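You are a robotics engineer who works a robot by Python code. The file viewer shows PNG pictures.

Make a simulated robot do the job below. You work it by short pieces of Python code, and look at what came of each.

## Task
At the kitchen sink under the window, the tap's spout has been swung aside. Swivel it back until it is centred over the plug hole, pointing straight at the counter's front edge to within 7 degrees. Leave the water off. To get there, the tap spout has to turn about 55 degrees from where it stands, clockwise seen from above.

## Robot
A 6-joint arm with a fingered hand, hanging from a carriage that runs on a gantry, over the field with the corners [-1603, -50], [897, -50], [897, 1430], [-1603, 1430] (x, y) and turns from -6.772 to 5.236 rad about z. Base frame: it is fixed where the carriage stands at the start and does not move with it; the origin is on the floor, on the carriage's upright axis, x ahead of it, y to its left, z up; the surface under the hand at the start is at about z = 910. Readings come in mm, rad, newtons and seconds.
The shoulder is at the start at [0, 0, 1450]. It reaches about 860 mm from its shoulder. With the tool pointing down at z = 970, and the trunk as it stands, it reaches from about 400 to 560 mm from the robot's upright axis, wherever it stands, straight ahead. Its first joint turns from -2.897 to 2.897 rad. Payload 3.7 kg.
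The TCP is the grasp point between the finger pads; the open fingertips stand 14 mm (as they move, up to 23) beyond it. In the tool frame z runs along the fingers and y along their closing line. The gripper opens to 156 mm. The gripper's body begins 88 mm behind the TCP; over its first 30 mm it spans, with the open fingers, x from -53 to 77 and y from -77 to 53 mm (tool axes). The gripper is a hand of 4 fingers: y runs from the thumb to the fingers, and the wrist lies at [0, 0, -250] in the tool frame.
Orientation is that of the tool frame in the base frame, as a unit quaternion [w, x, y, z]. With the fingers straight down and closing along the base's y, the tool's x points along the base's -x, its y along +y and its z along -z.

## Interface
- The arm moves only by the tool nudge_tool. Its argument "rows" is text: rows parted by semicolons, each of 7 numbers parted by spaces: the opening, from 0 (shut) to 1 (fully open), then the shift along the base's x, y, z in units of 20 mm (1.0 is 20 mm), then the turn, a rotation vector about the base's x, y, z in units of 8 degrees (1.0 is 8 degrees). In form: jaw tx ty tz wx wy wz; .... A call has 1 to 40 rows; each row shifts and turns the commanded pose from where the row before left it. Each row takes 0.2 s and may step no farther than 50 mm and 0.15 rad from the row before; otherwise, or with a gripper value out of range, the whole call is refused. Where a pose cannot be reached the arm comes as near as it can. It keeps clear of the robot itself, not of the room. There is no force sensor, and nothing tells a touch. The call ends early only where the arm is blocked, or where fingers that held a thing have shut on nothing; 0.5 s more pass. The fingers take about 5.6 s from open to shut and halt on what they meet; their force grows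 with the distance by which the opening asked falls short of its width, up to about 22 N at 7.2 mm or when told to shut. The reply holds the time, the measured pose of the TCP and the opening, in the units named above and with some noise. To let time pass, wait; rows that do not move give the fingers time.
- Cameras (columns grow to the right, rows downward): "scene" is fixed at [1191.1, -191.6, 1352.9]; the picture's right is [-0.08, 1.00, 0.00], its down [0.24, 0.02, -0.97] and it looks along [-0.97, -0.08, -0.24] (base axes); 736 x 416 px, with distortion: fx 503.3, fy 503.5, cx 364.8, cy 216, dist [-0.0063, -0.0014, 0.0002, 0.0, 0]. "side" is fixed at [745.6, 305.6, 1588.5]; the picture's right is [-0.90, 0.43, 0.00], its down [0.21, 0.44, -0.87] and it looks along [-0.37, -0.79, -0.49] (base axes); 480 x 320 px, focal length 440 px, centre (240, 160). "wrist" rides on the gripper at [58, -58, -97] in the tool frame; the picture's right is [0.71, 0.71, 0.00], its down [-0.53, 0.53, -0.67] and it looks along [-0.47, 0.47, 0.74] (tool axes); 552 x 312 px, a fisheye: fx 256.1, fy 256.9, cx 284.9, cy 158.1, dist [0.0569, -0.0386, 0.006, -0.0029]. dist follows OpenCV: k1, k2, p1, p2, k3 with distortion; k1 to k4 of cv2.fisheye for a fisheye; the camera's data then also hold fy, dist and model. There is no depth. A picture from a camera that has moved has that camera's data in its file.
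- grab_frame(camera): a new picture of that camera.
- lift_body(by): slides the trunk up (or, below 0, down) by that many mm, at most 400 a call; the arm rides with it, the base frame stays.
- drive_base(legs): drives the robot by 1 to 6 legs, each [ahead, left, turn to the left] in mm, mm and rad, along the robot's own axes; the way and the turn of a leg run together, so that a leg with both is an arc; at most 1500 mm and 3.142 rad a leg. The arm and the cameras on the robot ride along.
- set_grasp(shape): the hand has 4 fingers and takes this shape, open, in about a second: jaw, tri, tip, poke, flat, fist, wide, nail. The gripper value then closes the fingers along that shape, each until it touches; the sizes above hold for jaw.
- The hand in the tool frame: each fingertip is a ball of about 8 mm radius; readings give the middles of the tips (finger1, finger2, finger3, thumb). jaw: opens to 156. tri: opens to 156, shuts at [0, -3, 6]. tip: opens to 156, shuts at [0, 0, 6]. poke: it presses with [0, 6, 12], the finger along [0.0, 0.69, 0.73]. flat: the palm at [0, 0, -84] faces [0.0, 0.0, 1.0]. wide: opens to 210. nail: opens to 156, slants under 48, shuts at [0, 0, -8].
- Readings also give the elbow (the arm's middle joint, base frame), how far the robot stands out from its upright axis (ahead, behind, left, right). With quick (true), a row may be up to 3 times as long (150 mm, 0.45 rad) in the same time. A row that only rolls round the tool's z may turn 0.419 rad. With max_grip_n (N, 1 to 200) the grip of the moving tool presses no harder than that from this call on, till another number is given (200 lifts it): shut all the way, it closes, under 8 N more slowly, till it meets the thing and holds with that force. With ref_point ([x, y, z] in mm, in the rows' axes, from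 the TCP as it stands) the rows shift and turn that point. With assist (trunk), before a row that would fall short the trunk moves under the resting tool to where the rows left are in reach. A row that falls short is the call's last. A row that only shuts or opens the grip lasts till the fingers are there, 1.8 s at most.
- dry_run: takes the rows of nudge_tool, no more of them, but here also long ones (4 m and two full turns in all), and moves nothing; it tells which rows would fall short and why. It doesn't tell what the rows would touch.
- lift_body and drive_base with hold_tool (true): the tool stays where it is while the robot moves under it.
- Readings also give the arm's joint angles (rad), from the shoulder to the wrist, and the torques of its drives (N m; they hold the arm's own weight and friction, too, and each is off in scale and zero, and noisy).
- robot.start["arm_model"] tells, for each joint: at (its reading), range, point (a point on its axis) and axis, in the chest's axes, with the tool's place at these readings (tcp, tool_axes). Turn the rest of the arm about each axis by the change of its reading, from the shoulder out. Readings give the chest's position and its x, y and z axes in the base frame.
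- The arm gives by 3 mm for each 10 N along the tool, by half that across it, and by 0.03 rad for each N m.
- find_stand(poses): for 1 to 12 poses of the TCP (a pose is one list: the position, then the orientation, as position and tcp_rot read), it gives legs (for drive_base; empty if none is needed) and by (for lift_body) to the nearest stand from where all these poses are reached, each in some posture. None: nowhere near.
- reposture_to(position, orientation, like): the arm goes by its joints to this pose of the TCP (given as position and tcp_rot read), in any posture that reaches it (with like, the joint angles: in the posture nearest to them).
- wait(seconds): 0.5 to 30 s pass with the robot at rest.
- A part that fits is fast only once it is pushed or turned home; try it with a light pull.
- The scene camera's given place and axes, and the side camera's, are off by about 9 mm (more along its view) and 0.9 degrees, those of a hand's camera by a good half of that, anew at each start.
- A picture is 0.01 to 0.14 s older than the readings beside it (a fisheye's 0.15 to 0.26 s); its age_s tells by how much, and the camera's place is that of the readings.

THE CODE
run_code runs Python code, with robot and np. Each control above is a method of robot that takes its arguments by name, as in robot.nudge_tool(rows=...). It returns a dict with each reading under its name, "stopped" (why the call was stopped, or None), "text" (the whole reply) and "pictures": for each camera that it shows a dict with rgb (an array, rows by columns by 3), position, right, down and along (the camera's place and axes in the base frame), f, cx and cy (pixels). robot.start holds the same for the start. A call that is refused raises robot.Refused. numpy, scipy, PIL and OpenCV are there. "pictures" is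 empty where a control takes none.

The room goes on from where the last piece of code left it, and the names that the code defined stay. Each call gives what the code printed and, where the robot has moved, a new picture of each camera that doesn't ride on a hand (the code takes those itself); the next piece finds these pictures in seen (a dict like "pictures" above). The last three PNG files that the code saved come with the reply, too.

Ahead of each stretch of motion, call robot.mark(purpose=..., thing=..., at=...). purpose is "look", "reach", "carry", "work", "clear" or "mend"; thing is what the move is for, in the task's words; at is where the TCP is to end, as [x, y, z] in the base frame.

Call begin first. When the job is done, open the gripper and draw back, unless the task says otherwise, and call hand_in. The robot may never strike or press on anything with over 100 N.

Request:
begin()

```text
The code runs in /workdir/runs/start0.
time: 0.0
position: [308.6, -312.0, 987.8]
tcp_rot: [-0.001, 0.001, 1.0, 0.0]
gripper_width: 156.0
shape: jaw
fingertips: [[85.9, -0.3, 6.0], [0.4, 85.8, 5.9], [-85.8, 0.3, 6.2], [-0.1, -86.6, 5.9]]
joint angles: [0.791, 0.461, 0.0, 1.532, 0.0, -1.993, -2.361]
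joint torques: [-0.1, 13.45, -0.42, 5.32, 0.08, 0.04, 0.03]
elbow: [132.2, -130.4, 1161.8]
trunk travel left (down, up): [-517.0, 162.0]
robot x, y, heading: [-0.3, 0.1, -0.005]
stands out: [404.0, 94.0, 94.0, 407.0]
chest position: [-0.3, -0.9, 1450.3]
chest axes: [[1.0, 0.0, 0.0], [0.0, 1.0, 0.0], [0.0, 0.0, 1.0]]
at 0 s; pictures: scene, side
```

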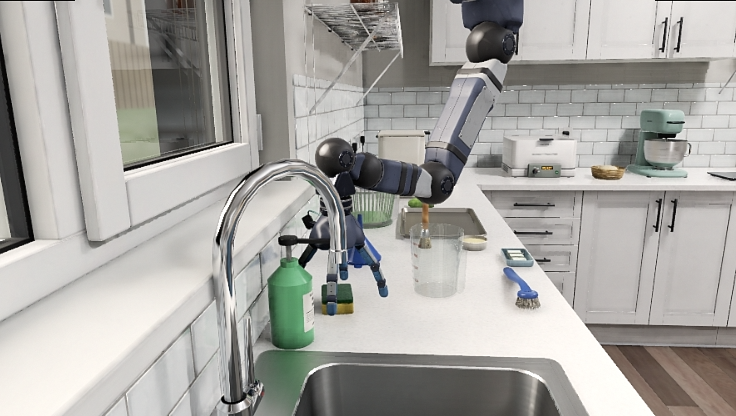

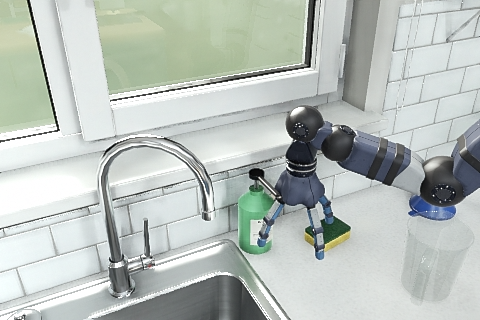

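```python
from PIL import Image
import cv2
s=robot.start
print(s.keys())
print(s['arm_model'])
P={}
for c in ['scene','side','wrist']:
    r=robot.grab_frame(camera=c)
    p=r['pictures'][c]; P[c]=p
    print(c,{k:v for k,v in p.items() if k!='rgb'})
    im=Image.fromarray(p['rgb']); k=2 if c=='scene' else 3
    im.resize((im.width*k,im.height*k),Image.LANCZOS).save(c+'.png')
```

```text
dict_keys(['stopped', 'text', 'time', 'position', 'tcp_rot', 'gripper_width', 'shape', 'fingertips', 'joint angles', 'joint torques', 'elbow', 'trunk travel left (down, up)', 'robot x, y, heading', 'stands out', 'chest position', 'chest axes', 'pictures', 'arm_model'])
{'at': [0.79081, 0.46059, 0.0, 1.5317, 0.0, -1.99229, -2.36178], 'range': [[-2.86234, 2.86234], [-1.15192, 2.16421], [0.0, 0.0], [0.03491, 2.56563], [-1.46608, 1.46608], [-2.00713, 2.00713], [-3.00197, 3.00197]], 'point': [[0.0, 0.0, 98.4], [0.0, 0.0, 0.0], [31.8, -32.2, -91.2], [128.2, -129.6, -288.4], [261.8, -264.7, -241.7], [308.7, -312.1, -211.8], [308.7, -312.1, -281.8]], 'axis': [[0.0, 0.0, -1.0], [-0.711, -0.7032, 0.0], [0.0, 0.0, 0.0], [-0.711, -0.7032, 0.0], [0.2877, -0.2909, -0.9125], [-0.711, -0.7032, 0.0], [0.0, 0.0, -1.0]], 'slides': [False, False, False, False, False, False, False], 'tcp': [308.7, -312.1, -462.1], 'tool_axes': [[-1.0, -0.0001, 0.0], [-0.0001, 1.0, 0.0], [0.0, 0.0, -1.0]]}
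scene {'position': array([1191.1, -191.6, 1352.9]), 'right': array([-0.0821,  0.9966,  0.    ]), 'down': array([ 0.2386,  0.0197, -0.9709]), 'along': array([-0.9676, -0.0797, -0.2394]), 'f': 503.3, 'cx': 364.8, 'cy': 216.0, 'fy': 503.5, 'dist': array([-0.0063, -0.0014,  0.0002,  0.    ,  0.    ]), 'model': 'radial', 'age_s': 0.065}
side {'position': array([ 745.6,  305.6, 1588.5]), 'right': array([-0.903 ,  0.4296,  0.    ]), 'down': array([ 0.2116,  0.4449, -0.8702]), 'along': array([-0.3738, -0.7859, -0.4926]), 'f': 439.6, 'cx': 240.0, 'cy': 160.0, 'age_s': 0.096}
wrist {'position': array([ 250.2, -370.9, 1086.4]), 'right': array([-7.064e-01,  7.079e-01,  3.000e-04]), 'down': array([0.5263, 0.525 , 0.669 ]), 'along': array([ 0.4733,  0.4727, -0.7433]), 'f': 256.1, 'cx': 284.9, 'cy': 158.1, 'fy': 256.9, 'dist': array([ 0.0569, -0.0386,  0.006 , -0.0029]), 'model': 'fisheye', 'age_s': 0.208}
at 0 s; pictures: scene.png, side.png, wrist.png
```

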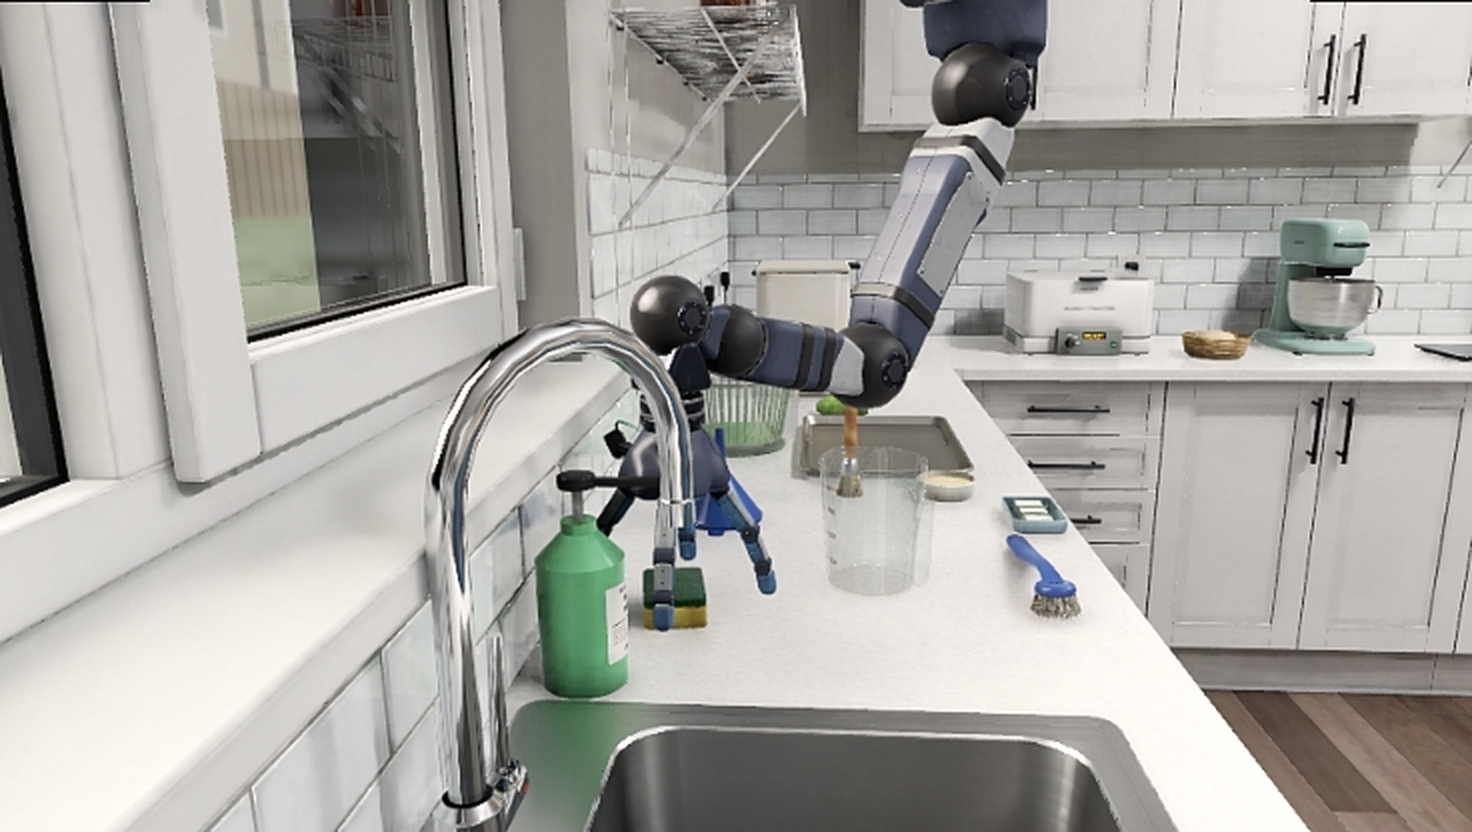

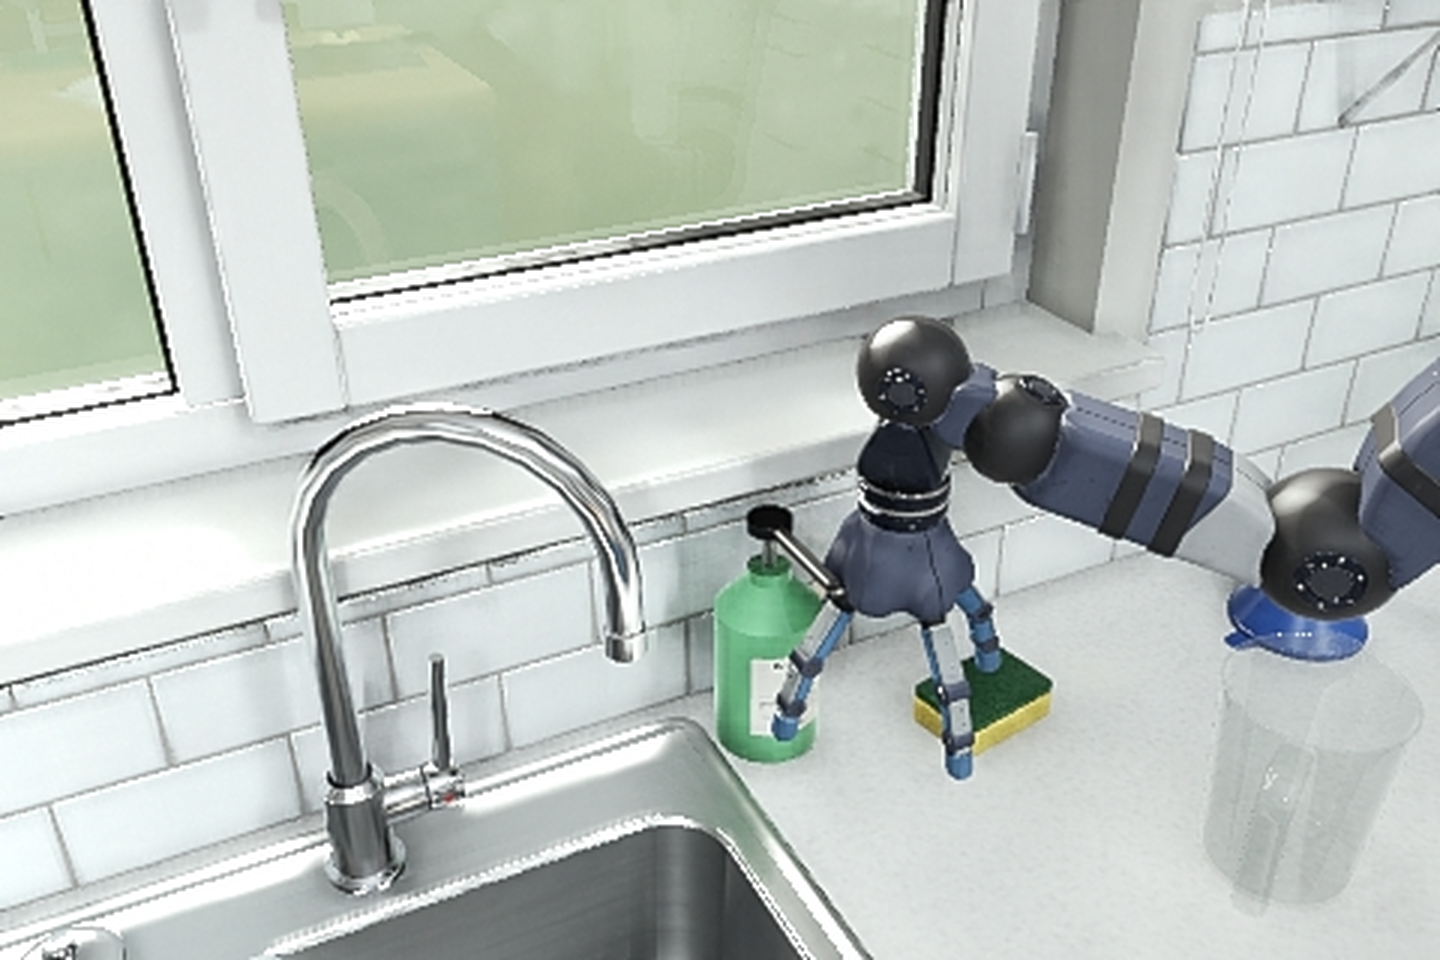

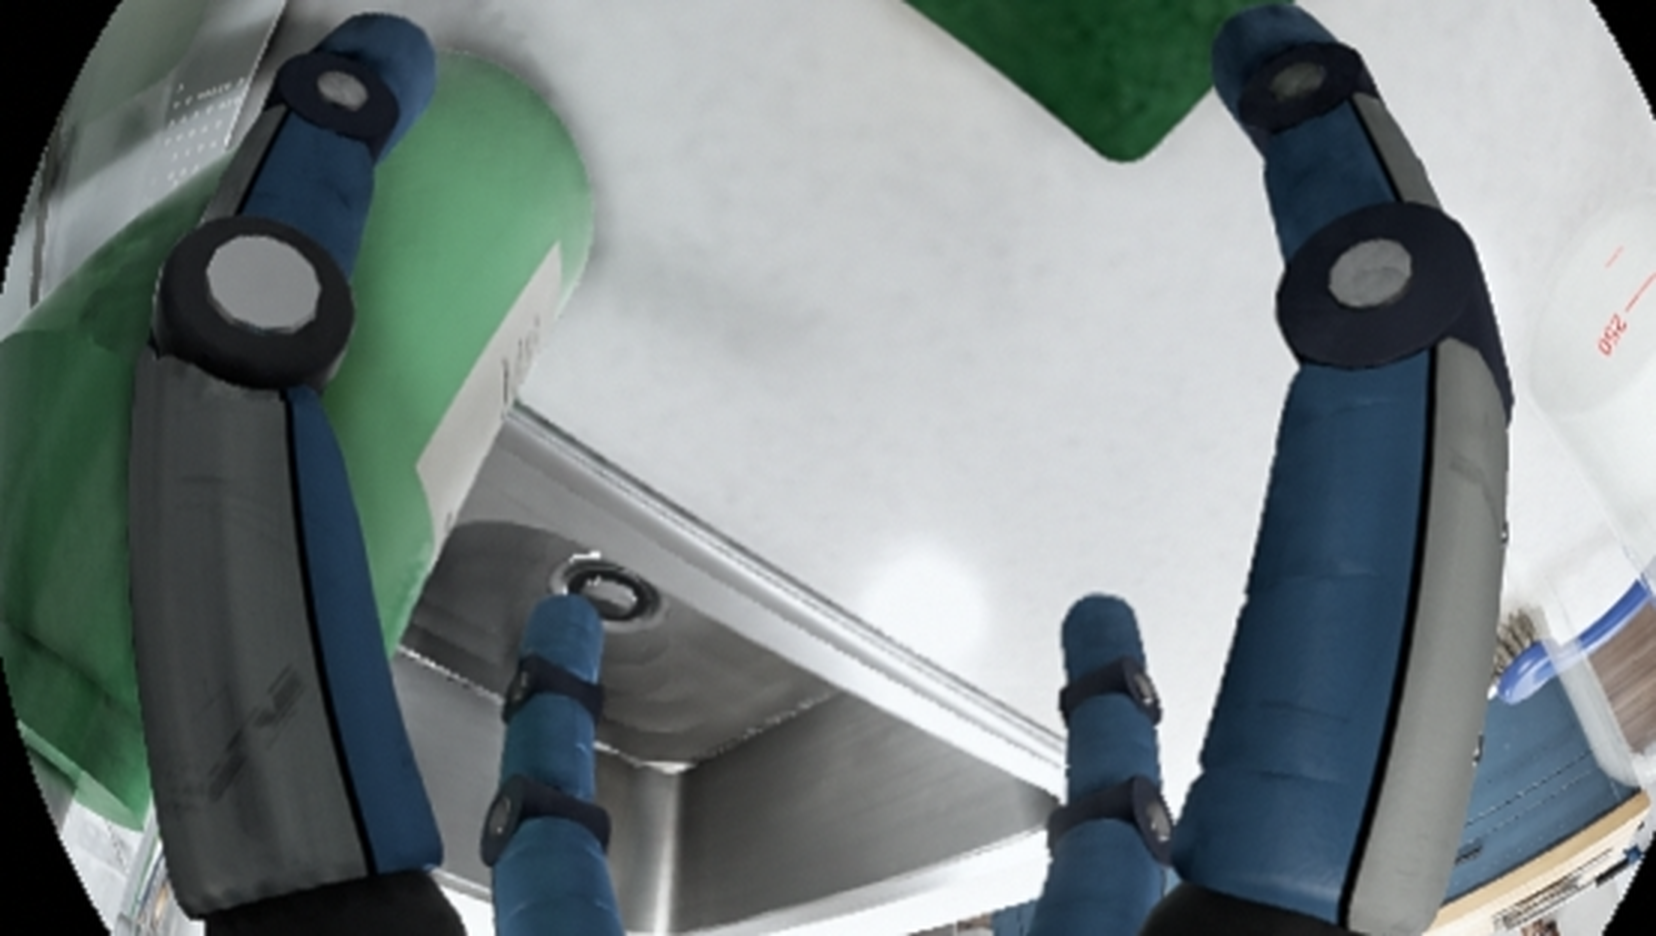

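```python
def ray(p,u,v):
    f=p['f'];fy=p.get('fy',f)
    K=np.array([[f,0,p['cx']],[0,fy,p['cy']],[0,0,1.]])
    pt=np.array([[[u,v]]],float)
    if p.get('model')=='fisheye': x,y=cv2.fisheye.undistortPoints(pt,K,np.array(p['dist'],float))[0,0]
    elif 'dist' in p: x,y=cv2.undistortPoints(pt,K,np.array(p['dist'],float))[0,0]
    else: x,y=(u-p['cx'])/f,(v-p['cy'])/f
    d=x*p['right']+y*p['down']+p['along']
    return np.array(p['position'],float),d/np.linalg.norm(d)
def proj(p,X):
    X=np.atleast_2d(np.array(X,float))-p['position']
    C=np.stack([X@p['right'],X@p['down'],X@p['along']],1)
    f=p['f'];fy=p.get('fy',f)
    K=np.array([[f,0,p['cx']],[0,fy,p['cy']],[0,0,1.]])
    if p.get('model')=='fisheye':
        r=np.hypot(C[:,0],C[:,1]); th=np.arctan2(r,C[:,2]); k=p['dist']
        td=th*(1+k[0]*th**2+k[1]*th**4+k[2]*th**6+k[3]*th**8)
        return np.stack([f*td*C[:,0]/r+p['cx'],fy*td*C[:,1]/r+p['cy']],1)
    return cv2.projectPoints(C,np.zeros(3),np.zeros(3),K,np.array(p.get('dist',np.zeros(5)),float))[0][:,0]
def tri(*rs):
    A=np.zeros((3,3));b=np.zeros(3)
    for o,d in rs:
        M=np.eye(3)-np.outer(d,d);A+=M;b+=M@o
    X=np.linalg.solve(A,b)
    return X,[round(float(np.linalg.norm(np.cross(X-o,d))),1) for o,d in rs]
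def onz(r,z):
    o,d=r;return o+d*(z-o[2])/d[2]
sc=lambda u,v:ray(P['scene'],(u+.5)/2-.5,(v+.5)/2-.5)
sd=lambda u,v:ray(P['side'],(u+.5)/3-.5,(v+.5)/3-.5)
wr=lambda u,v:ray(P['wrist'],(u+.5)/3-.5,(v+.5)/3-.5)
np.set_printoptions(precision=1,suppress=True)
for n,a,b in [('outlet',(678,525),(626,655)),('riser base',(470,800),(350,778)),('lever top',(496,638),(437,657)),('pump',(575,478),(769,518)),('wristball',(670,314),(914,370)),('f+y',(767,584),(959,766)),('f+x',(663,620),(785,729)),('f-x',(687,549),(988,660)),('top',(580,335),(445,422))]:
    print(n,*tri(sc(*a),sd(*b)))
print('edge',[onz(sc(*a),910) for a in [(1290,828),(1180,660),(965,385)]])
print('sink',[onz(sc(*a),912) for a in [(530,702),(1100,717),(1190,828),(650,728),(1040,738)]])
print('sink side',[onz(sd(*a),912) for a in [(0,935),(680,718),(870,955),(366,868)]])
for n,X in [('f+y',[308.6,-226,981.8]),('f+x',[394.6,-312,981.8]),('f-x',[222.6,-312,981.8]),('w',[308.6,-312,1237.8])]:
    print(n,(proj(P['scene'],X)+.5)*2-.5,(proj(P['side'],X)+.5)*3-.5,(proj(P['wrist'],X)+.5)*3-.5)
print([onz(wr(607,592),z) for z in (760,730,700)])
def crop(p,box,k,name):
    im=Image.fromarray(p['rgb']).crop(box); im.resize((im.width*k,im.height*k),Image.BICUBIC).save(name)
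crop(P['scene'],(190,140,410,416),5,'a.png');crop(P['side'],(80,110,360,320),5,'b.png')
```

```text
outlet [ 528.  -281.9 1120. ] [1.7, 1.7]
riser base [ 683.4 -385.9 1000.3] [1.7, 1.7]
lever top [ 617.7 -387.5 1073.8] [0.3, 0.3]
pump [ 375.9 -393.1 1109.8] [1.7, 1.7]
wristball [ 316.3 -317.1 1243.6] [1.3, 1.3]
f+y [ 316.2 -229.6  992.6] [0.6, 0.6]
f+x [ 402.  -314.1  991.6] [0.0, 0.0]
f-x [ 232.2 -315.1  993.6] [1.0, 1.0]
top [ 607.9 -329.  1266.6] [0.4, 0.4]
edge [array([536.2, 153.2, 910. ]), array([274.1, 166.3, 910. ]), array([-1092.4,   156.2,   910. ])]
sink [array([ 407.6, -432.3,  912. ]), array([393.1,  59.4, 912. ]), array([544.7,  81.1, 912. ]), array([ 442. , -320.4,  912. ]), array([431.5,   1.1, 912. ])]
sink side [array([ 910.2, -435.3,  912. ]), array([ 424.9, -444.2,  912. ]), array([ 409.8, -179.5,  912. ]), array([ 683.5, -391.7,  912. ])]
f+y [[770.7 591.2]] [[970.1 779.2]] [[1114.6  631.4]]
f+x [[666.9 627. ]] [[795.4 738.7]] [[600.6 632. ]]
f-x [[690.8 555.8]] [[999.6 672.8]] [[1280.6  101.9]]
w [[676.4 318.2]] [[928.6 381.4]] [[ 857.8 1175.9]]
[array([ 655.8, -208.6,  760. ]), array([ 693.1, -193.7,  730. ]), array([ 730.4, -178.7,  700. ])]
at 0 s; pictures: a.png, b.png
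```

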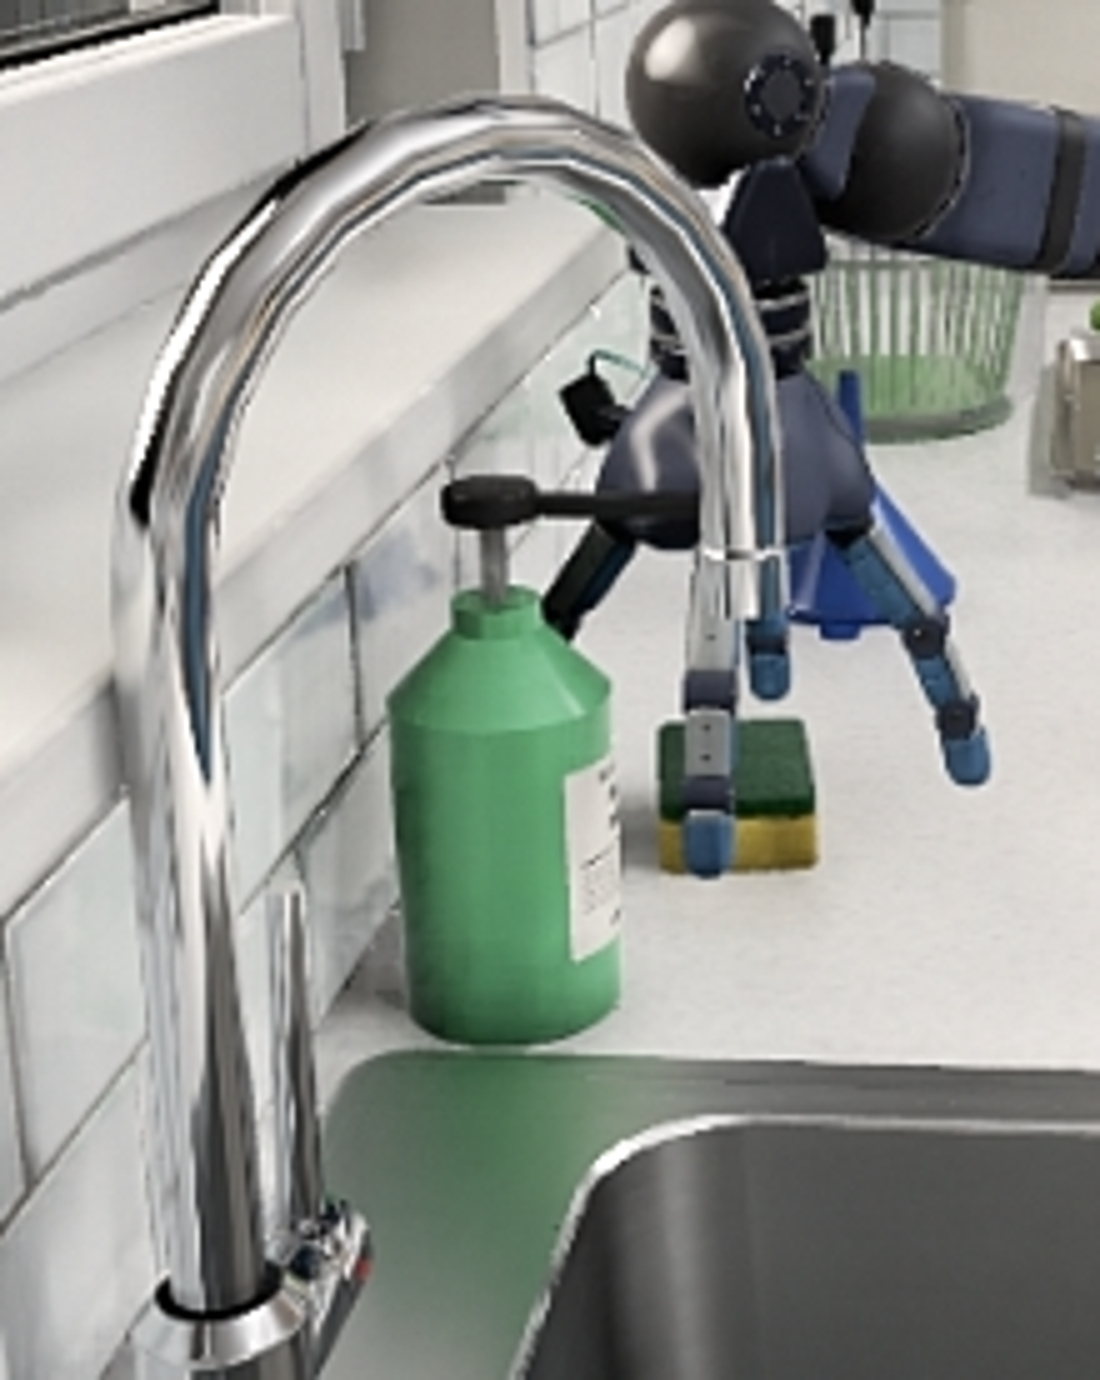

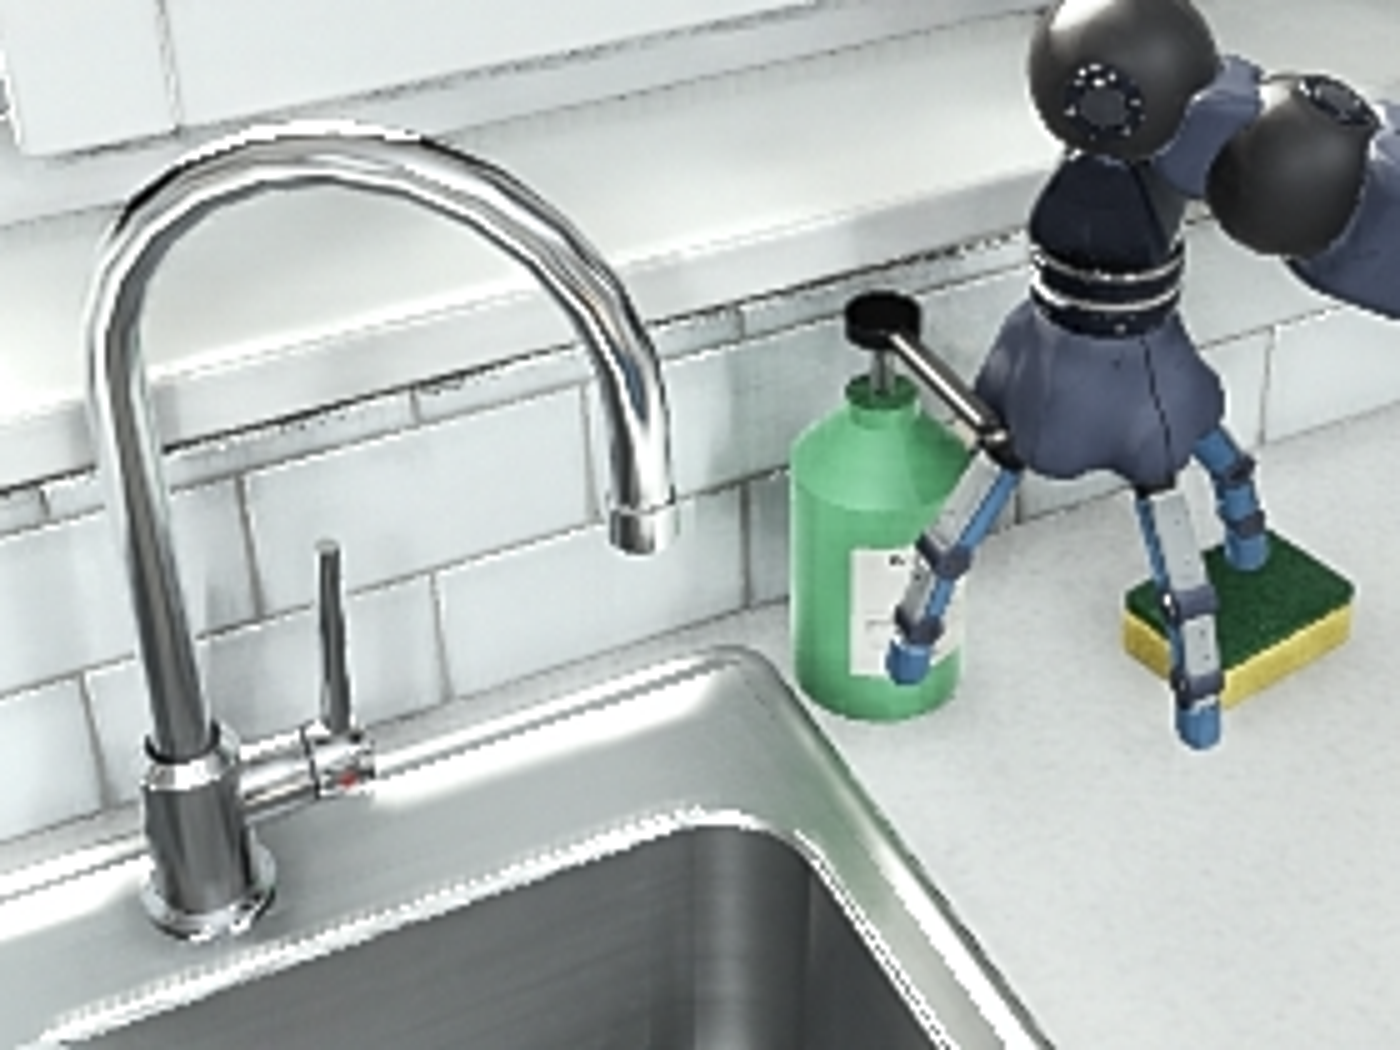

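```python
from scipy.spatial.transform import Rotation as Rot, Slerp
from scipy.optimize import least_squares
am=s['arm_model']; q0=np.array(am['at']); PT=np.array(am['point']); AX=np.array(am['axis']); RG=np.array(am['range'])
def fk(q,chest=np.array([0,0,1450.])):
    R=np.eye(3);t=np.zeros(3);pts=[]
    for i in range(7):
        pts.append(R@PT[i]+t+chest)
        if i==2: continue
        Ri=Rot.from_rotvec(AX[i]/np.linalg.norm(AX[i])*(q[i]-q0[i])).as_matrix()
        t=t+R@(PT[i]-Ri@PT[i]);R=R@Ri
    return R@np.array(am['tcp'])+t+chest,R@np.array(am['tool_axes']).T,np.array(pts)
# average a few frames
for c in ['scene','side']:
    P[c]['rgb']=np.mean([robot.grab_frame(camera=c)['pictures'][c]['rgb'] for _ in range(4)],0).astype(np.uint8)
A=lambda u,v:np.array([190+(u+.5)/5-.5,140+(v+.5)/5-.5])
B=lambda u,v:np.array([80+(u+.5)/5-.5,110+(v+.5)/5-.5])
S2=lambda u,v:np.array([(u+.5)/2-.5,(v+.5)/2-.5]); S3=lambda u,v:np.array([(u+.5)/3-.5,(v+.5)/3-.5])
_,_,jp=fk(q0)
obs={'scene':[([308.6,-226,981.8],A(968,762)),([394.6,-312,981.8],A(707,853)),([222.6,-312,981.8],A(769,679)),(jp[5],A(722,85)),(jp[1],S2(980,87))],
 'side':[([308.6,-226,981.8],B(1198,727)),([394.6,-312,981.8],B(907,664)),([222.6,-312,981.8],B(1247,551)),(jp[5],S3(914,371)),(jp[4],S3(1016,428))]}
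cl={'scene':[A(222,1280),A(205,1050),A(185,800),A(168,560),A(200,380),A(285,235),A(400,158),A(520,138),A(620,168),A(695,260),A(735,380),A(742,520)],
    'side':[B(183,735),B(158,600),B(133,470),B(119,350),B(135,255),B(200,180),B(310,148),B(430,175),B(540,245),B(612,335),B(638,420),B(641,490)]}
outl={'scene':A(745,613),'side':B(644,538)}
def adj(p,x):
    q=dict(p);R=Rot.from_rotvec(x[3:6]).as_matrix()
    q['position']=p['position']+x[:3]
    for k in('right','down','along'):q[k]=R@p[k]
    return q
def spout(m,n=60):
    ax,ay,ang,Rr,zc,zo=m; u=np.array([np.cos(ang),np.sin(ang),0]);o=np.array([ax,ay,0.]);ez=np.array([0,0,1.])
    return np.array([o+ez*z for z in np.linspace(985,zc,n)[:-1]]+[o+u*Rr*(1-np.cos(a))+ez*(zc+Rr*np.sin(a)) for a in np.linspace(0,np.pi,2*n)]+[o+u*2*Rr+ez*z for z in np.linspace(zc,zo,n//3)[1:]])
def dseg(p,L):
    a=L[:-1];d=L[1:]-a;t=np.clip(((p-a)*d).sum(1)/(d*d).sum(1),0,1);e=p-a-d*t[:,None];i=np.argmin((e*e).sum(1))
    return np.sign(d[i,0]*e[i,1]-d[i,1]*e[i,0])*np.linalg.norm(e[i])
def res(x):
    r=[];sp=spout(x[12:])
    for i,c in enumerate(['scene','side']):
        xc=x[6*i:6*i+6];p=adj(P[c],xc)
        r+=list(xc[:3]/6)+list(xc[3:]/0.01)
        for X,uv in obs[c]: r+=list((proj(p,X)[0]-uv)/0.7)
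        L=proj(p,sp)
        r+=[dseg(uv,L)/0.8 for uv in cl[c]]
        r+=list((L[-1]-outl[c])/1.)
    return np.array(r)
x0=np.r_[np.zeros(12),675,-382,np.radians(146),93.5,1163,1110]
so=least_squares(res,x0,x_scale=np.r_[[5]*3,[.01]*3,[5]*3,[.01]*3,5,5,.02,5,5,5])
np.set_printoptions(precision=3,suppress=True)
XC={'scene':so.x[:6],'side':so.x[6:12]};M=so.x[12:]
print(XC,M,np.degrees(M[2]));print(np.round(so.fun,1))
C={c:adj(P[c],XC[c]) for c in XC}
np.set_printoptions(precision=1,suppress=True)
T=lambda a,b:tri(ray(C['scene'],*a),ray(C['side'],*b))
print('pump top',T(A(490,485),B(883,310)),'lever',T(A(290,885),B(328,545)))
print('nozzle',[onz(ray(C['side'],*B(1002,437)),z) for z in(1090,1095,1100)])
print('bottle base',onz(ray(C['scene'],*A(515,1015)),910),onz(ray(C['side'],*B(878,668)),910))
print('jug top',T(S2(875,460),S3(1320,695)),'jug bottom',T(S2(872,575),S3(1278,850)))
print('sill',[onz(ray(C['side'],*S3(1160,360)),z) for z in(1080,1100,1120)],[onz(ray(C['scene'],*S2(420,545)),z) for z in(1080,1100,1120)])
print('sash corner',T(S2(180,482),S3(252,420)),T(S2(502,345),S3(1012,272)))
```

```text
{'scene': array([ 3.292,  5.827, -6.964, -0.013,  0.001, -0.003]), 'side': array([-0.667,  1.531,  1.619,  0.004, -0.008, -0.012])} [ 676.574 -387.377    2.526   93.931 1166.646 1114.059] 144.74621132912162
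[ 0.5  1.  -1.2 -1.3  0.1 -0.3 -0.3  0.1  0.2  0.1 -0.4 -0.1 -0.1 -0.9
  0.2  0.2 -0.3  0.3  0.5  0.7 -0.5 -1.5  0.3  0.7 -0.8  0.4  0.2  0.1
 -0.  -0.1 -0.1  0.3  0.3  0.4 -0.8 -1.2  0.2  0.4  0.4  0.2 -0.3  0.1
 -0.2 -0.1  0.1  0.5 -0.8 -0.6 -0.6  1.3  1.  -0.5 -1.   0.8  1.5  0.5
 -0.8 -0.6 -0.6  0.1]
pump top (array([ 367.8, -388.7, 1106. ]), [0.3, 0.3]) lever (array([ 611.8, -385.9, 1068.9]), [0.5, 0.5])
nozzle [array([ 358.1, -305.7, 1090. ]), array([ 362. , -299.6, 1095. ]), array([ 365.9, -293.5, 1100. ])]
bottle base [ 379.1 -386.5  910. ] [ 367.  -389.6  910. ]
jug top (array([ 117.5, -115.4, 1053. ]), [1.1, 1.1]) jug bottom (array([ 115.5, -115.6,  917.2]), [0.8, 0.8])
sill [array([-102. , -508.4, 1080. ]), array([ -68.8, -476.4, 1100. ]), array([ -35.6, -444.4, 1120. ])] [array([ 480.8, -486.1, 1080. ]), array([ 534.5, -463.5, 1100. ]), array([ 588.1, -440.9, 1120. ])]
sash corner (array([ 682.5, -535.5, 1188.9]), [1.3, 1.3]) (array([  44.9, -549.9, 1172.3]), [4.2, 4.2])
at 0 s; pictures: none, as the robot has not moved
```

```python
AXP=np.array([M[0],M[1],0.]);ez=np.array([0,0,1.])
idx=[0,1,3,4,5,6]
def ik(X,R,qi,chest=np.array([0,0,1450.])):
    def f(v):
        q=np.zeros(7);q[idx]=v;p,Rq,_=fk(q,chest)
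        return np.r_[(p-X)/100,Rot.from_matrix(Rq@R.T).as_rotvec()*2]
    so=least_squares(f,np.clip(qi[idx],RG[idx,0]+1e-3,RG[idx,1]-1e-3),bounds=(RG[idx,0],RG[idx,1]))
    q=np.zeros(7);q[idx]=so.x;return q,np.linalg.norm(so.fun)
def grasp(phi,psi,ang):
    # phi: place on the arch above its outer end; psi: turn of the hand about the tube
    phi,psi=np.radians([phi,psi]);u=np.array([np.cos(ang),np.sin(ang),0])
    X=AXP+u*M[3]*(1+np.cos(phi))+ez*(M[4]+M[3]*np.sin(phi))
    t=-u*np.sin(phi)+ez*np.cos(phi); z=-(u*np.cos(phi)+ez*np.sin(phi))
    z=Rot.from_rotvec(t*psi).apply(z); left=np.cross(t,z)
    x=(-t-left)/2**.5; y=np.cross(z,x)   # camera (x-y) on one diagonal
    return X,np.stack([x,y,z],1)
np.set_printoptions(precision=2,suppress=True,linewidth=160)
X,R=grasp(20,30,M[2]);print(X,R,R@[58,-58,-97])
for phi in(10,20,30,40):
  for psi in(25,35,45,55):
    q=np.array([.8,.3,0,1.7,-.8,-.5,-2.]);out=[]
    for a in (M[2],(M[2]+np.pi/2)/2,np.pi/2-.03):
        X,R=grasp(phi,psi,a);q,e=ik(X,R,q);out.append((q[idx],round(e,2)))
    print(phi,psi,*out[0],*out[2])
```

```text
[ 527.79 -282.21 1198.77] [[-0.28 -0.12  0.95]
 [-0.55  0.83 -0.06]
 [-0.79 -0.54 -0.3 ]] [-101.99  -74.29   14.7 ]
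10 25 [ 0.84  0.3   1.77 -0.79 -0.54 -1.93] 0.0 [-0.13  1.1   0.23  1.11 -0.1  -2.04] 0.37
10 35 [ 0.95  0.41  1.6  -1.06 -0.38 -1.87] 0.0 [-0.12  1.07  0.25  1.04 -0.03 -2.03] 0.11
10 45 [ 1.02  0.55  1.34 -1.25 -0.23 -1.92] 0.0 [-0.07  0.8   0.82  0.88 -0.15 -2.27] 0.0
10 55 [ 1.05  0.74  0.92 -1.42 -0.11 -2.12] 0.0 [ 0.02  0.63  1.12  0.63 -0.25 -2.32] 0.0
20 25 [ 0.86  0.44  1.81 -1.04 -0.77 -1.59] 0.0 [-0.11  1.2   0.19  1.1  -0.25 -2.  ] 0.24
20 35 [ 0.96  0.53  1.64 -1.23 -0.56 -1.56] 0.0 [-0.1   1.07  0.45  1.05 -0.26 -2.1 ] 0.0
20 45 [ 1.01  0.64  1.38 -1.36 -0.37 -1.65] 0.0 [-0.05  0.8   1.    0.89 -0.4  -2.29] 0.0
20 55 [ 1.05  0.8   0.98 -1.47 -0.22 -1.85] 0.0 [ 0.04  0.65  1.24  0.63 -0.46 -2.26] 0.0
30 25 [ 0.87  0.65  1.74 -1.38 -0.9  -1.18] 0.0 [ 0.26  1.06  1.26 -1.47 -2.01 -0.07] 1.15
30 35 [ 0.95  0.7   1.57 -1.43 -0.67 -1.26] 0.0 [-0.06  1.04  0.72  1.06 -0.52 -2.22] 0.0
30 45 [ 1.    0.77  1.32 -1.47 -0.47 -1.41] 0.02 [-0.01  0.83  1.11  0.9  -0.62 -2.28] 0.0
30 55 [ 1.02  0.87  0.96 -1.47 -0.3  -1.66] 0.12 [ 0.08  0.69  1.32  0.62 -0.67 -2.17] 0.0
40 25 [ 0.85  0.78  1.58 -1.47 -0.95 -1.05] 0.19 [ 0.3   1.11  1.18 -1.47 -1.94 -0.  ] 0.95
40 35 [ 0.92  0.82  1.41 -1.47 -0.72 -1.16] 0.18 [-0.01  1.08  0.82  1.07 -0.74 -2.24] 0.0
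40 45 [ 0.97  0.89  1.15 -1.47 -0.52 -1.32] 0.19 [ 0.05  0.88  1.17  0.9  -0.82 -2.24] 0.0
40 55 [ 1.01  1.26  0.16 -1.47 -0.36 -1.89] 0.1 [ 0.14  0.73  1.37  0.56 -0.85 -2.05] 0.0
at 0 s; pictures: none, as the robot has not moved
```

```python
PHI,PSI=16,41
XG,RGp=grasp(PHI,PSI,M[2]);print(XG,RGp[:,2])
def quatR(q): return Rot.from_quat([q[1],q[2],q[3],q[0]]).as_matrix()
def hand(op):
    r=8+78*op;S=[([0,0,-108],54),([0,0,-150],42),([0,0,-190],42),([0,0,-250],47),([58,-58,-100],24)]
    for d in([1,0],[0,1],[-1,0],[0,-1]):
        ch=np.array([[44,-84],[max(r-14,(r+55)/2),-44],[r,-12],[r,6]])
        for a,b in zip(ch[:-1],ch[1:]):
            for t in np.linspace(0,1,5):
                c=a+(b-a)*t;S.append(([d[0]*c[0],d[1]*c[0],c[1]],11 if c[1]<-12 else 9))
    return np.array([a for a,_ in S],float),np.array([b for _,b in S],float)
ln=lambda a,b,n=25:np.linspace(a,b,n)
OB={'bottle':(ln([368,-389,910],[368,-389,1035]),39),'pump':(ln([368,-389,1060],[368,-389,1098]),16),'nozzle':(np.r_[ln([368,-389,1099],[366,-294,1097]),[[366,-294,1088]]],7),'spout':(spout(M),12.5),'lever':(ln([612,-386,980],[612,-386,1068]),6),'sill':(ln([0,-470,1095],[900,-470,1095],200),22)}
def clear(X,R,op):
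    c,r=hand(op);c=c@R.T+X
    return {k:int((np.linalg.norm(c[:,None]-p[None],axis=2)-r[:,None]-rr).min()) for k,(p,rr) in OB.items()}
def bez(Pn,t):
    Pn=np.array(Pn,float)
    while len(Pn)>1:Pn=Pn[:-1]*(1-t)+Pn[1:]*t
    return Pn[0]
def mkrows(X,R,path):
    rows=[]
    for op,Xn,Rn in path:
        d=(Xn-X)/20;w=np.degrees(Rot.from_matrix(Rn@R.T).as_rotvec())/8
        rows.append('%.3f '%op+' '.join('%.4f'%v for v in np.r_[d,w]));X,R=Xn,Rn
    return '; '.join(rows)
Xs=np.array(s['position']);Rs=np.array(am['tool_axes']).T
XP=XG-RGp[:,2]*38
sl=Slerp([0,1],Rot.from_matrix([Rs,RGp]));print(np.degrees(Rot.from_matrix(RGp@Rs.T).magnitude()))
N=18;path=[];q=q0.copy()
for i in range(1,N+1):
    t=i/N;t=.5*t+.5*(3*t*t-2*t**3)
    X=bez([Xs,[300,-225,1000],[400,-215,1085],XP+[-35,18,-18],XP],t)
    tr=np.clip((i-1)/(N-1),0,1);tr=.5*tr+.5*(3*tr*tr-2*tr**3)
    R=sl(tr).as_matrix();op=max(.62,1-.03*i)
    q,e=ik(X,R,q);path.append((op,X,R));print(i,X.round(),q[idx],round(e,3),fk(q)[2][3].round(),clear(X,R,op))
print(clear(Xs,Rs,1),clear(XG,RGp,.62))
rows=mkrows(Xs,Rs,path);print(robot.dry_run(rows=rows)['text'])
```

```text
[ 526.14 -281.04 1192.54] [ 0.97  0.12 -0.21]
86.65134066630459
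1 [ 308. -301.  990.] [ 0.77  0.44  1.58 -0.   -2.01 -2.35] 0.017 [ 125. -123. 1157.] {'bottle': 10, 'pump': 36, 'nozzle': -2, 'spout': 144, 'lever': 220, 'sill': 64}
2 [ 309. -289.  994.] [ 0.76  0.39  1.67  0.06 -2.01 -2.4 ] 0.025 [ 117. -110. 1149.] {'bottle': 11, 'pump': 43, 'nozzle': 1, 'spout': 141, 'lever': 227, 'sill': 76}
3 [ 313. -277. 1000.] [ 0.73  0.34  1.76  0.12 -2.01 -2.46] 0.02 [ 109.  -99. 1142.] {'bottle': 12, 'pump': 47, 'nozzle': 7, 'spout': 137, 'lever': 232, 'sill': 88}
4 [ 319. -265. 1008.] [ 0.71  0.31  1.85  0.21 -2.01 -2.54] 0.004 [ 103.  -89. 1137.] {'bottle': 15, 'pump': 47, 'nozzle': 14, 'spout': 131, 'lever': 235, 'sill': 100}
5 [ 329. -255. 1020.] [ 0.68  0.28  1.93  0.3  -2.   -2.63] 0.0 [  99.  -81. 1134.] {'bottle': 19, 'pump': 48, 'nozzle': 21, 'spout': 122, 'lever': 237, 'sill': 109}
6 [ 341. -247. 1034.] [ 0.65  0.27  1.99  0.42 -1.98 -2.74] 0.0 [  98.  -75. 1132.] {'bottle': 24, 'pump': 49, 'nozzle': 16, 'spout': 113, 'lever': 236, 'sill': 116}
7 [ 355. -242. 1051.] [ 0.63  0.27  2.04  0.55 -1.96 -2.86] 0.0 [ 100.  -72. 1132.] {'bottle': 32, 'pump': 53, 'nozzle': -1, 'spout': 100, 'lever': 233, 'sill': 121}
8 [ 372. -240. 1069.] [ 0.6   0.28  2.08  0.69 -1.95 -3.  ] 0.011 [ 105.  -72. 1134.] {'bottle': 47, 'pump': 59, 'nozzle': -10, 'spout': 87, 'lever': 223, 'sill': 124}
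9 [ 388. -241. 1089.] [ 0.57  0.3   2.11  0.7  -1.93 -3.  ] 0.12 [ 113.  -73. 1136.] {'bottle': 65, 'pump': 66, 'nozzle': 14, 'spout': 77, 'lever': 209, 'sill': 125}
10 [ 405. -244. 1109.] [ 0.54  0.33  2.14  0.71 -1.91 -3.  ] 0.239 [ 122.  -74. 1140.] {'bottle': 78, 'pump': 74, 'nozzle': 16, 'spout': 68, 'lever': 197, 'sill': 124}
11 [ 421. -249. 1129.] [ 0.52  0.36  2.16  0.72 -1.89 -3.  ] 0.367 [ 132.  -76. 1145.] {'bottle': 79, 'pump': 70, 'nozzle': 4, 'spout': 58, 'lever': 189, 'sill': 121}
12 [ 436. -255. 1147.] [ 0.5   0.39  2.17  0.72 -1.86 -3.  ] 0.502 [ 142.  -77. 1149.] {'bottle': 85, 'pump': 68, 'nozzle': 15, 'spout': 49, 'lever': 184, 'sill': 119}
13 [ 450. -262. 1162.] [ 0.48  0.42  2.18  0.73 -1.82 -3.  ] 0.64 [ 150.  -78. 1154.] {'bottle': 93, 'pump': 67, 'nozzle': 32, 'spout': 42, 'lever': 182, 'sill': 115}
14 [ 461. -269. 1175.] [ 0.47  0.44  2.18  0.73 -1.79 -3.  ] 0.778 [ 156.  -79. 1157.] {'bottle': 99, 'pump': 68, 'nozzle': 46, 'spout': 37, 'lever': 182, 'sill': 112}
15 [ 471. -274. 1186.] [ 0.45  0.45  2.18  0.73 -1.76 -3.  ] 0.909 [ 161.  -78. 1160.] {'bottle': 104, 'pump': 70, 'nozzle': 58, 'spout': 34, 'lever': 171, 'sill': 108}
16 [ 478. -279. 1193.] [ 0.44  0.46  2.19  0.72 -1.72 -3.  ] 1.03 [ 165.  -77. 1161.] {'bottle': 107, 'pump': 71, 'nozzle': 67, 'spout': 32, 'lever': 162, 'sill': 105}
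17 [ 485. -283. 1198.] [ 0.42  0.46  2.19  0.72 -1.69 -3.  ] 1.135 [ 167.  -75. 1162.] {'bottle': 110, 'pump': 72, 'nozzle': 67, 'spout': 31, 'lever': 154, 'sill': 101}
18 [ 489. -285. 1200.] [ 0.41  0.46  2.19  0.72 -1.66 -3.  ] 1.219 [ 168.  -73. 1162.] {'bottle': 111, 'pump': 73, 'nozzle': 66, 'spout': 29, 'lever': 149, 'sill': 98}
{'bottle': 9, 'pump': 27, 'nozzle': -3, 'spout': 144, 'lever': 214, 'sill': 54} {'bottle': 114, 'pump': 82, 'nozzle': 69, 'spout': 10, 'lever': 121, 'sill': 95}
would fall short: row 9, 10, 11, 12, 13, 14, 15, 16, 17, 18 (row 9: joint 6 at its end (1 is at the shoulder); short by 22.0 mm and 0.105 rad; another posture of the arm reaches the last pose; with assist the robot looks for a place from which the rows are in reach)
fingertips at the last pose, as now bent (base frame): [[486.0, -335.0, 1130.0], [476.0, -216.0, 1152.0], [504.0, -235.0, 1269.0], [513.0, -354.0, 1247.0]]
at 0 s; pictures: scene, side
```

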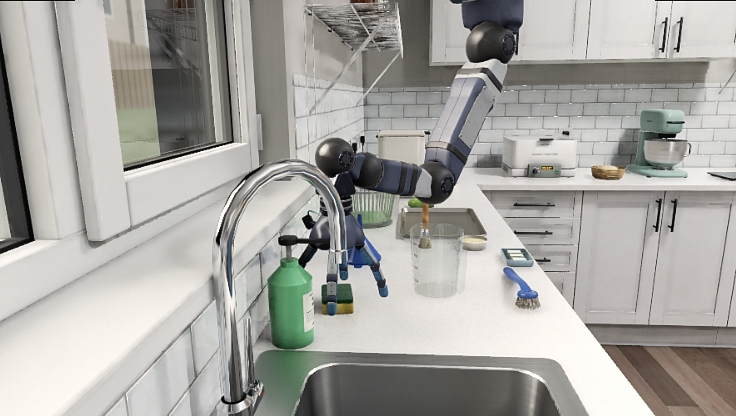

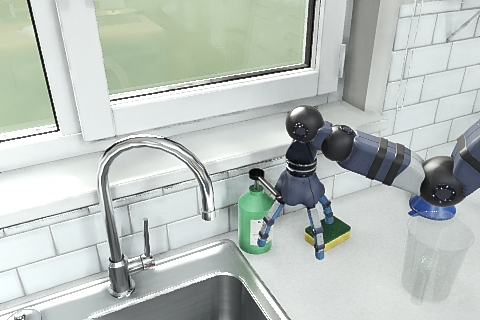

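```python
qG,e=ik(XG,RGp,np.array([1.,.55,0,1.5,-1.25,-.4,-1.7]));print(qG,e)
XP=XG-RGp[:,2]*36+[0,5,-5]
qP,e=ik(XP,RGp,qG);print(qP,e)
def clearf(X,R,op):
    c,r=hand(op);c=c@R.T+X
    return np.array([(np.linalg.norm(c[:,None]-p[None],axis=2)-r[:,None]-rr).min() for k,(p,rr) in OB.items()])
N=20
ts=np.arange(1,N+1)/N;ts=.5*ts+.5*(3*ts**2-2*ts**3)
ops=[max(.62,1-.03*i) for i in range(1,N+1)]
def jpath(v):
    c1=q0+(qP-q0)/3;c2=q0+2*(qP-q0)/3;c1[idx]+=v[:6];c2[idx]+=v[6:]
    return np.array([bez([q0,c1,c2,qP],t) for t in ts])
def cost(v):
    Q=jpath(v);r=list(v*8);F=[fk(q) for q in Q];Xp=Xs;Rp=Rs
    for i,(X,R,pts) in enumerate(F):
        need=np.array([min(24,9+1.5*i),24,min(24,-1+5*i),24,24,24])
        r+=list(np.maximum(0,need-clearf(X,R,ops[i]))*1.5)
        r+=list((X-Xp)*.25)+list(Rot.from_matrix(R@Rp.T).as_rotvec()*50);Xp=X;Rp=R
        r+=list(np.maximum(0,RG[idx,0]+.012-Q[i,idx])*500)+[max(0,1145-pts[3,2])]
    return np.array(r)
so=least_squares(cost,np.r_[-.3,0,0,0,0,0,-.2,0,0,0,0,0],max_nfev=40)
Q=jpath(so.x);path=[];Rp=Rs
for i,q in enumerate(Q):
    X,R,pts=fk(q);path.append((ops[i],X,R));print(i+1,X.round(),R[:,2],q[idx],round(Rot.from_matrix(R@Rp.T).magnitude(),3),pts[3].round(),clearf(X,R,ops[i]).round());Rp=R
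rows=mkrows(Xs,Rs,path);print(robot.dry_run(rows=rows)['text'])
```

```text
[ 1.    0.55  0.    1.49 -1.25 -0.39 -1.71] 5.376637522928567e-10
[ 1.08  0.5   0.    1.61 -1.36 -0.37 -1.63] 2.2048912055456214e-11
1 [ 320. -319. 1012.] [ 0.05 -0.08 -1.  ] [ 0.78  0.46  1.63 -0.05 -2.   -2.23] 0.125 [ 129. -127. 1161.] [  6.  27. -11. 128. 202.  58.]
2 [ 331. -326. 1041.] [ 0.11 -0.17 -0.98] [ 0.77  0.45  1.75 -0.1  -2.   -2.08] 0.144 [ 128. -125. 1159.] [  7.  26.   1. 114. 191.  42.]
3 [ 342. -332. 1072.] [ 0.19 -0.27 -0.95] [ 0.76  0.44  1.86 -0.17 -1.98 -1.93] 0.155 [ 128. -122. 1158.] [ 22.  26.  21. 107. 183.  33.]
4 [ 351. -337. 1104.] [ 0.26 -0.37 -0.89] [ 0.75  0.43  1.98 -0.24 -1.95 -1.78] 0.157 [ 126. -119. 1156.] [ 48.  27.  13. 108. 186.  36.]
5 [ 360. -341. 1135.] [ 0.34 -0.46 -0.82] [ 0.75  0.42  2.07 -0.32 -1.91 -1.65] 0.152 [ 124. -116. 1154.] [ 63.  44.  18. 107. 199.  54.]
6 [ 369. -344. 1164.] [ 0.41 -0.54 -0.74] [ 0.75  0.4   2.16 -0.41 -1.84 -1.54] 0.142 [ 120. -113. 1151.] [ 65.  55.  38.  95. 215.  78.]
7 [ 379. -345. 1190.] [ 0.49 -0.59 -0.64] [ 0.76  0.39  2.22 -0.5  -1.76 -1.45] 0.13 [ 116. -111. 1149.] [ 73.  50.  37.  85. 220. 102.]
8 [ 391. -344. 1211.] [ 0.56 -0.62 -0.55] [ 0.78  0.37  2.25 -0.59 -1.66 -1.39] 0.121 [ 112. -110. 1147.] [ 84.  53.  46.  75. 220. 111.]
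9 [ 406. -340. 1226.] [ 0.63 -0.61 -0.47] [ 0.79  0.36  2.26 -0.69 -1.54 -1.36] 0.119 [ 108. -109. 1145.] [ 96.  61.  58.  65. 220. 115.]
10 [ 422. -334. 1233.] [ 0.7  -0.59 -0.41] [ 0.81  0.35  2.25 -0.78 -1.42 -1.36] 0.122 [ 103. -109. 1144.] [105.  71.  70.  54. 217. 120.]
11 [ 439. -326. 1234.] [ 0.76 -0.53 -0.37] [ 0.84  0.35  2.22 -0.86 -1.28 -1.37] 0.126 [  99. -111. 1143.] [113.  80.  80.  42. 212. 123.]
12 [ 455. -317. 1228.] [ 0.82 -0.46 -0.34] [ 0.87  0.35  2.17 -0.95 -1.15 -1.39] 0.128 [  96. -114. 1143.] [118.  90.  84.  32. 204. 125.]
13 [ 468. -307. 1219.] [ 0.87 -0.37 -0.32] [ 0.9   0.35  2.1  -1.02 -1.01 -1.43] 0.124 [  94. -118. 1144.] [121.  94.  83.  24. 188. 126.]
14 [ 479. -297. 1209.] [ 0.91 -0.27 -0.31] [ 0.93  0.36  2.03 -1.09 -0.88 -1.47] 0.116 [  92. -123. 1145.] [119.  95.  79.  23. 173. 128.]
15 [ 486. -289. 1200.] [ 0.94 -0.18 -0.3 ] [ 0.96  0.38  1.95 -1.16 -0.76 -1.51] 0.105 [  91. -130. 1148.] [117.  89.  76.  23. 162. 128.]
16 [ 490. -283. 1194.] [ 0.95 -0.1  -0.28] [ 0.99  0.4   1.87 -1.21 -0.65 -1.55] 0.091 [  91. -138. 1151.] [114.  81.  70.  25. 155. 119.]
17 [ 492. -279. 1191.] [ 0.96 -0.02 -0.27] [ 1.02  0.43  1.79 -1.26 -0.56 -1.58] 0.077 [  91. -147. 1156.] [112.  75.  65.  26. 151. 112.]
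18 [ 493. -278. 1190.] [ 0.97  0.04 -0.25] [ 1.04  0.45  1.72 -1.3  -0.48 -1.6 ] 0.064 [  91. -155. 1160.] [109.  72.  61.  23. 148. 106.]
19 [ 492. -278. 1192.] [ 0.97  0.08 -0.23] [ 1.06  0.48  1.66 -1.33 -0.42 -1.62] 0.051 [  92. -164. 1165.] [107.  70.  61.  23. 148. 101.]
20 [ 491. -280. 1195.] [ 0.97  0.12 -0.21] [ 1.08  0.5   1.61 -1.36 -0.37 -1.63] 0.039 [  92. -171. 1169.] [107.  69.  61.  24. 148.  98.]
every row is in reach
fingertips at the last pose, as now bent (base frame): [[488.0, -330.0, 1125.0], [479.0, -210.0, 1147.0], [506.0, -230.0, 1264.0], [516.0, -349.0, 1242.0]]
at 0 s; pictures: scene, side
```

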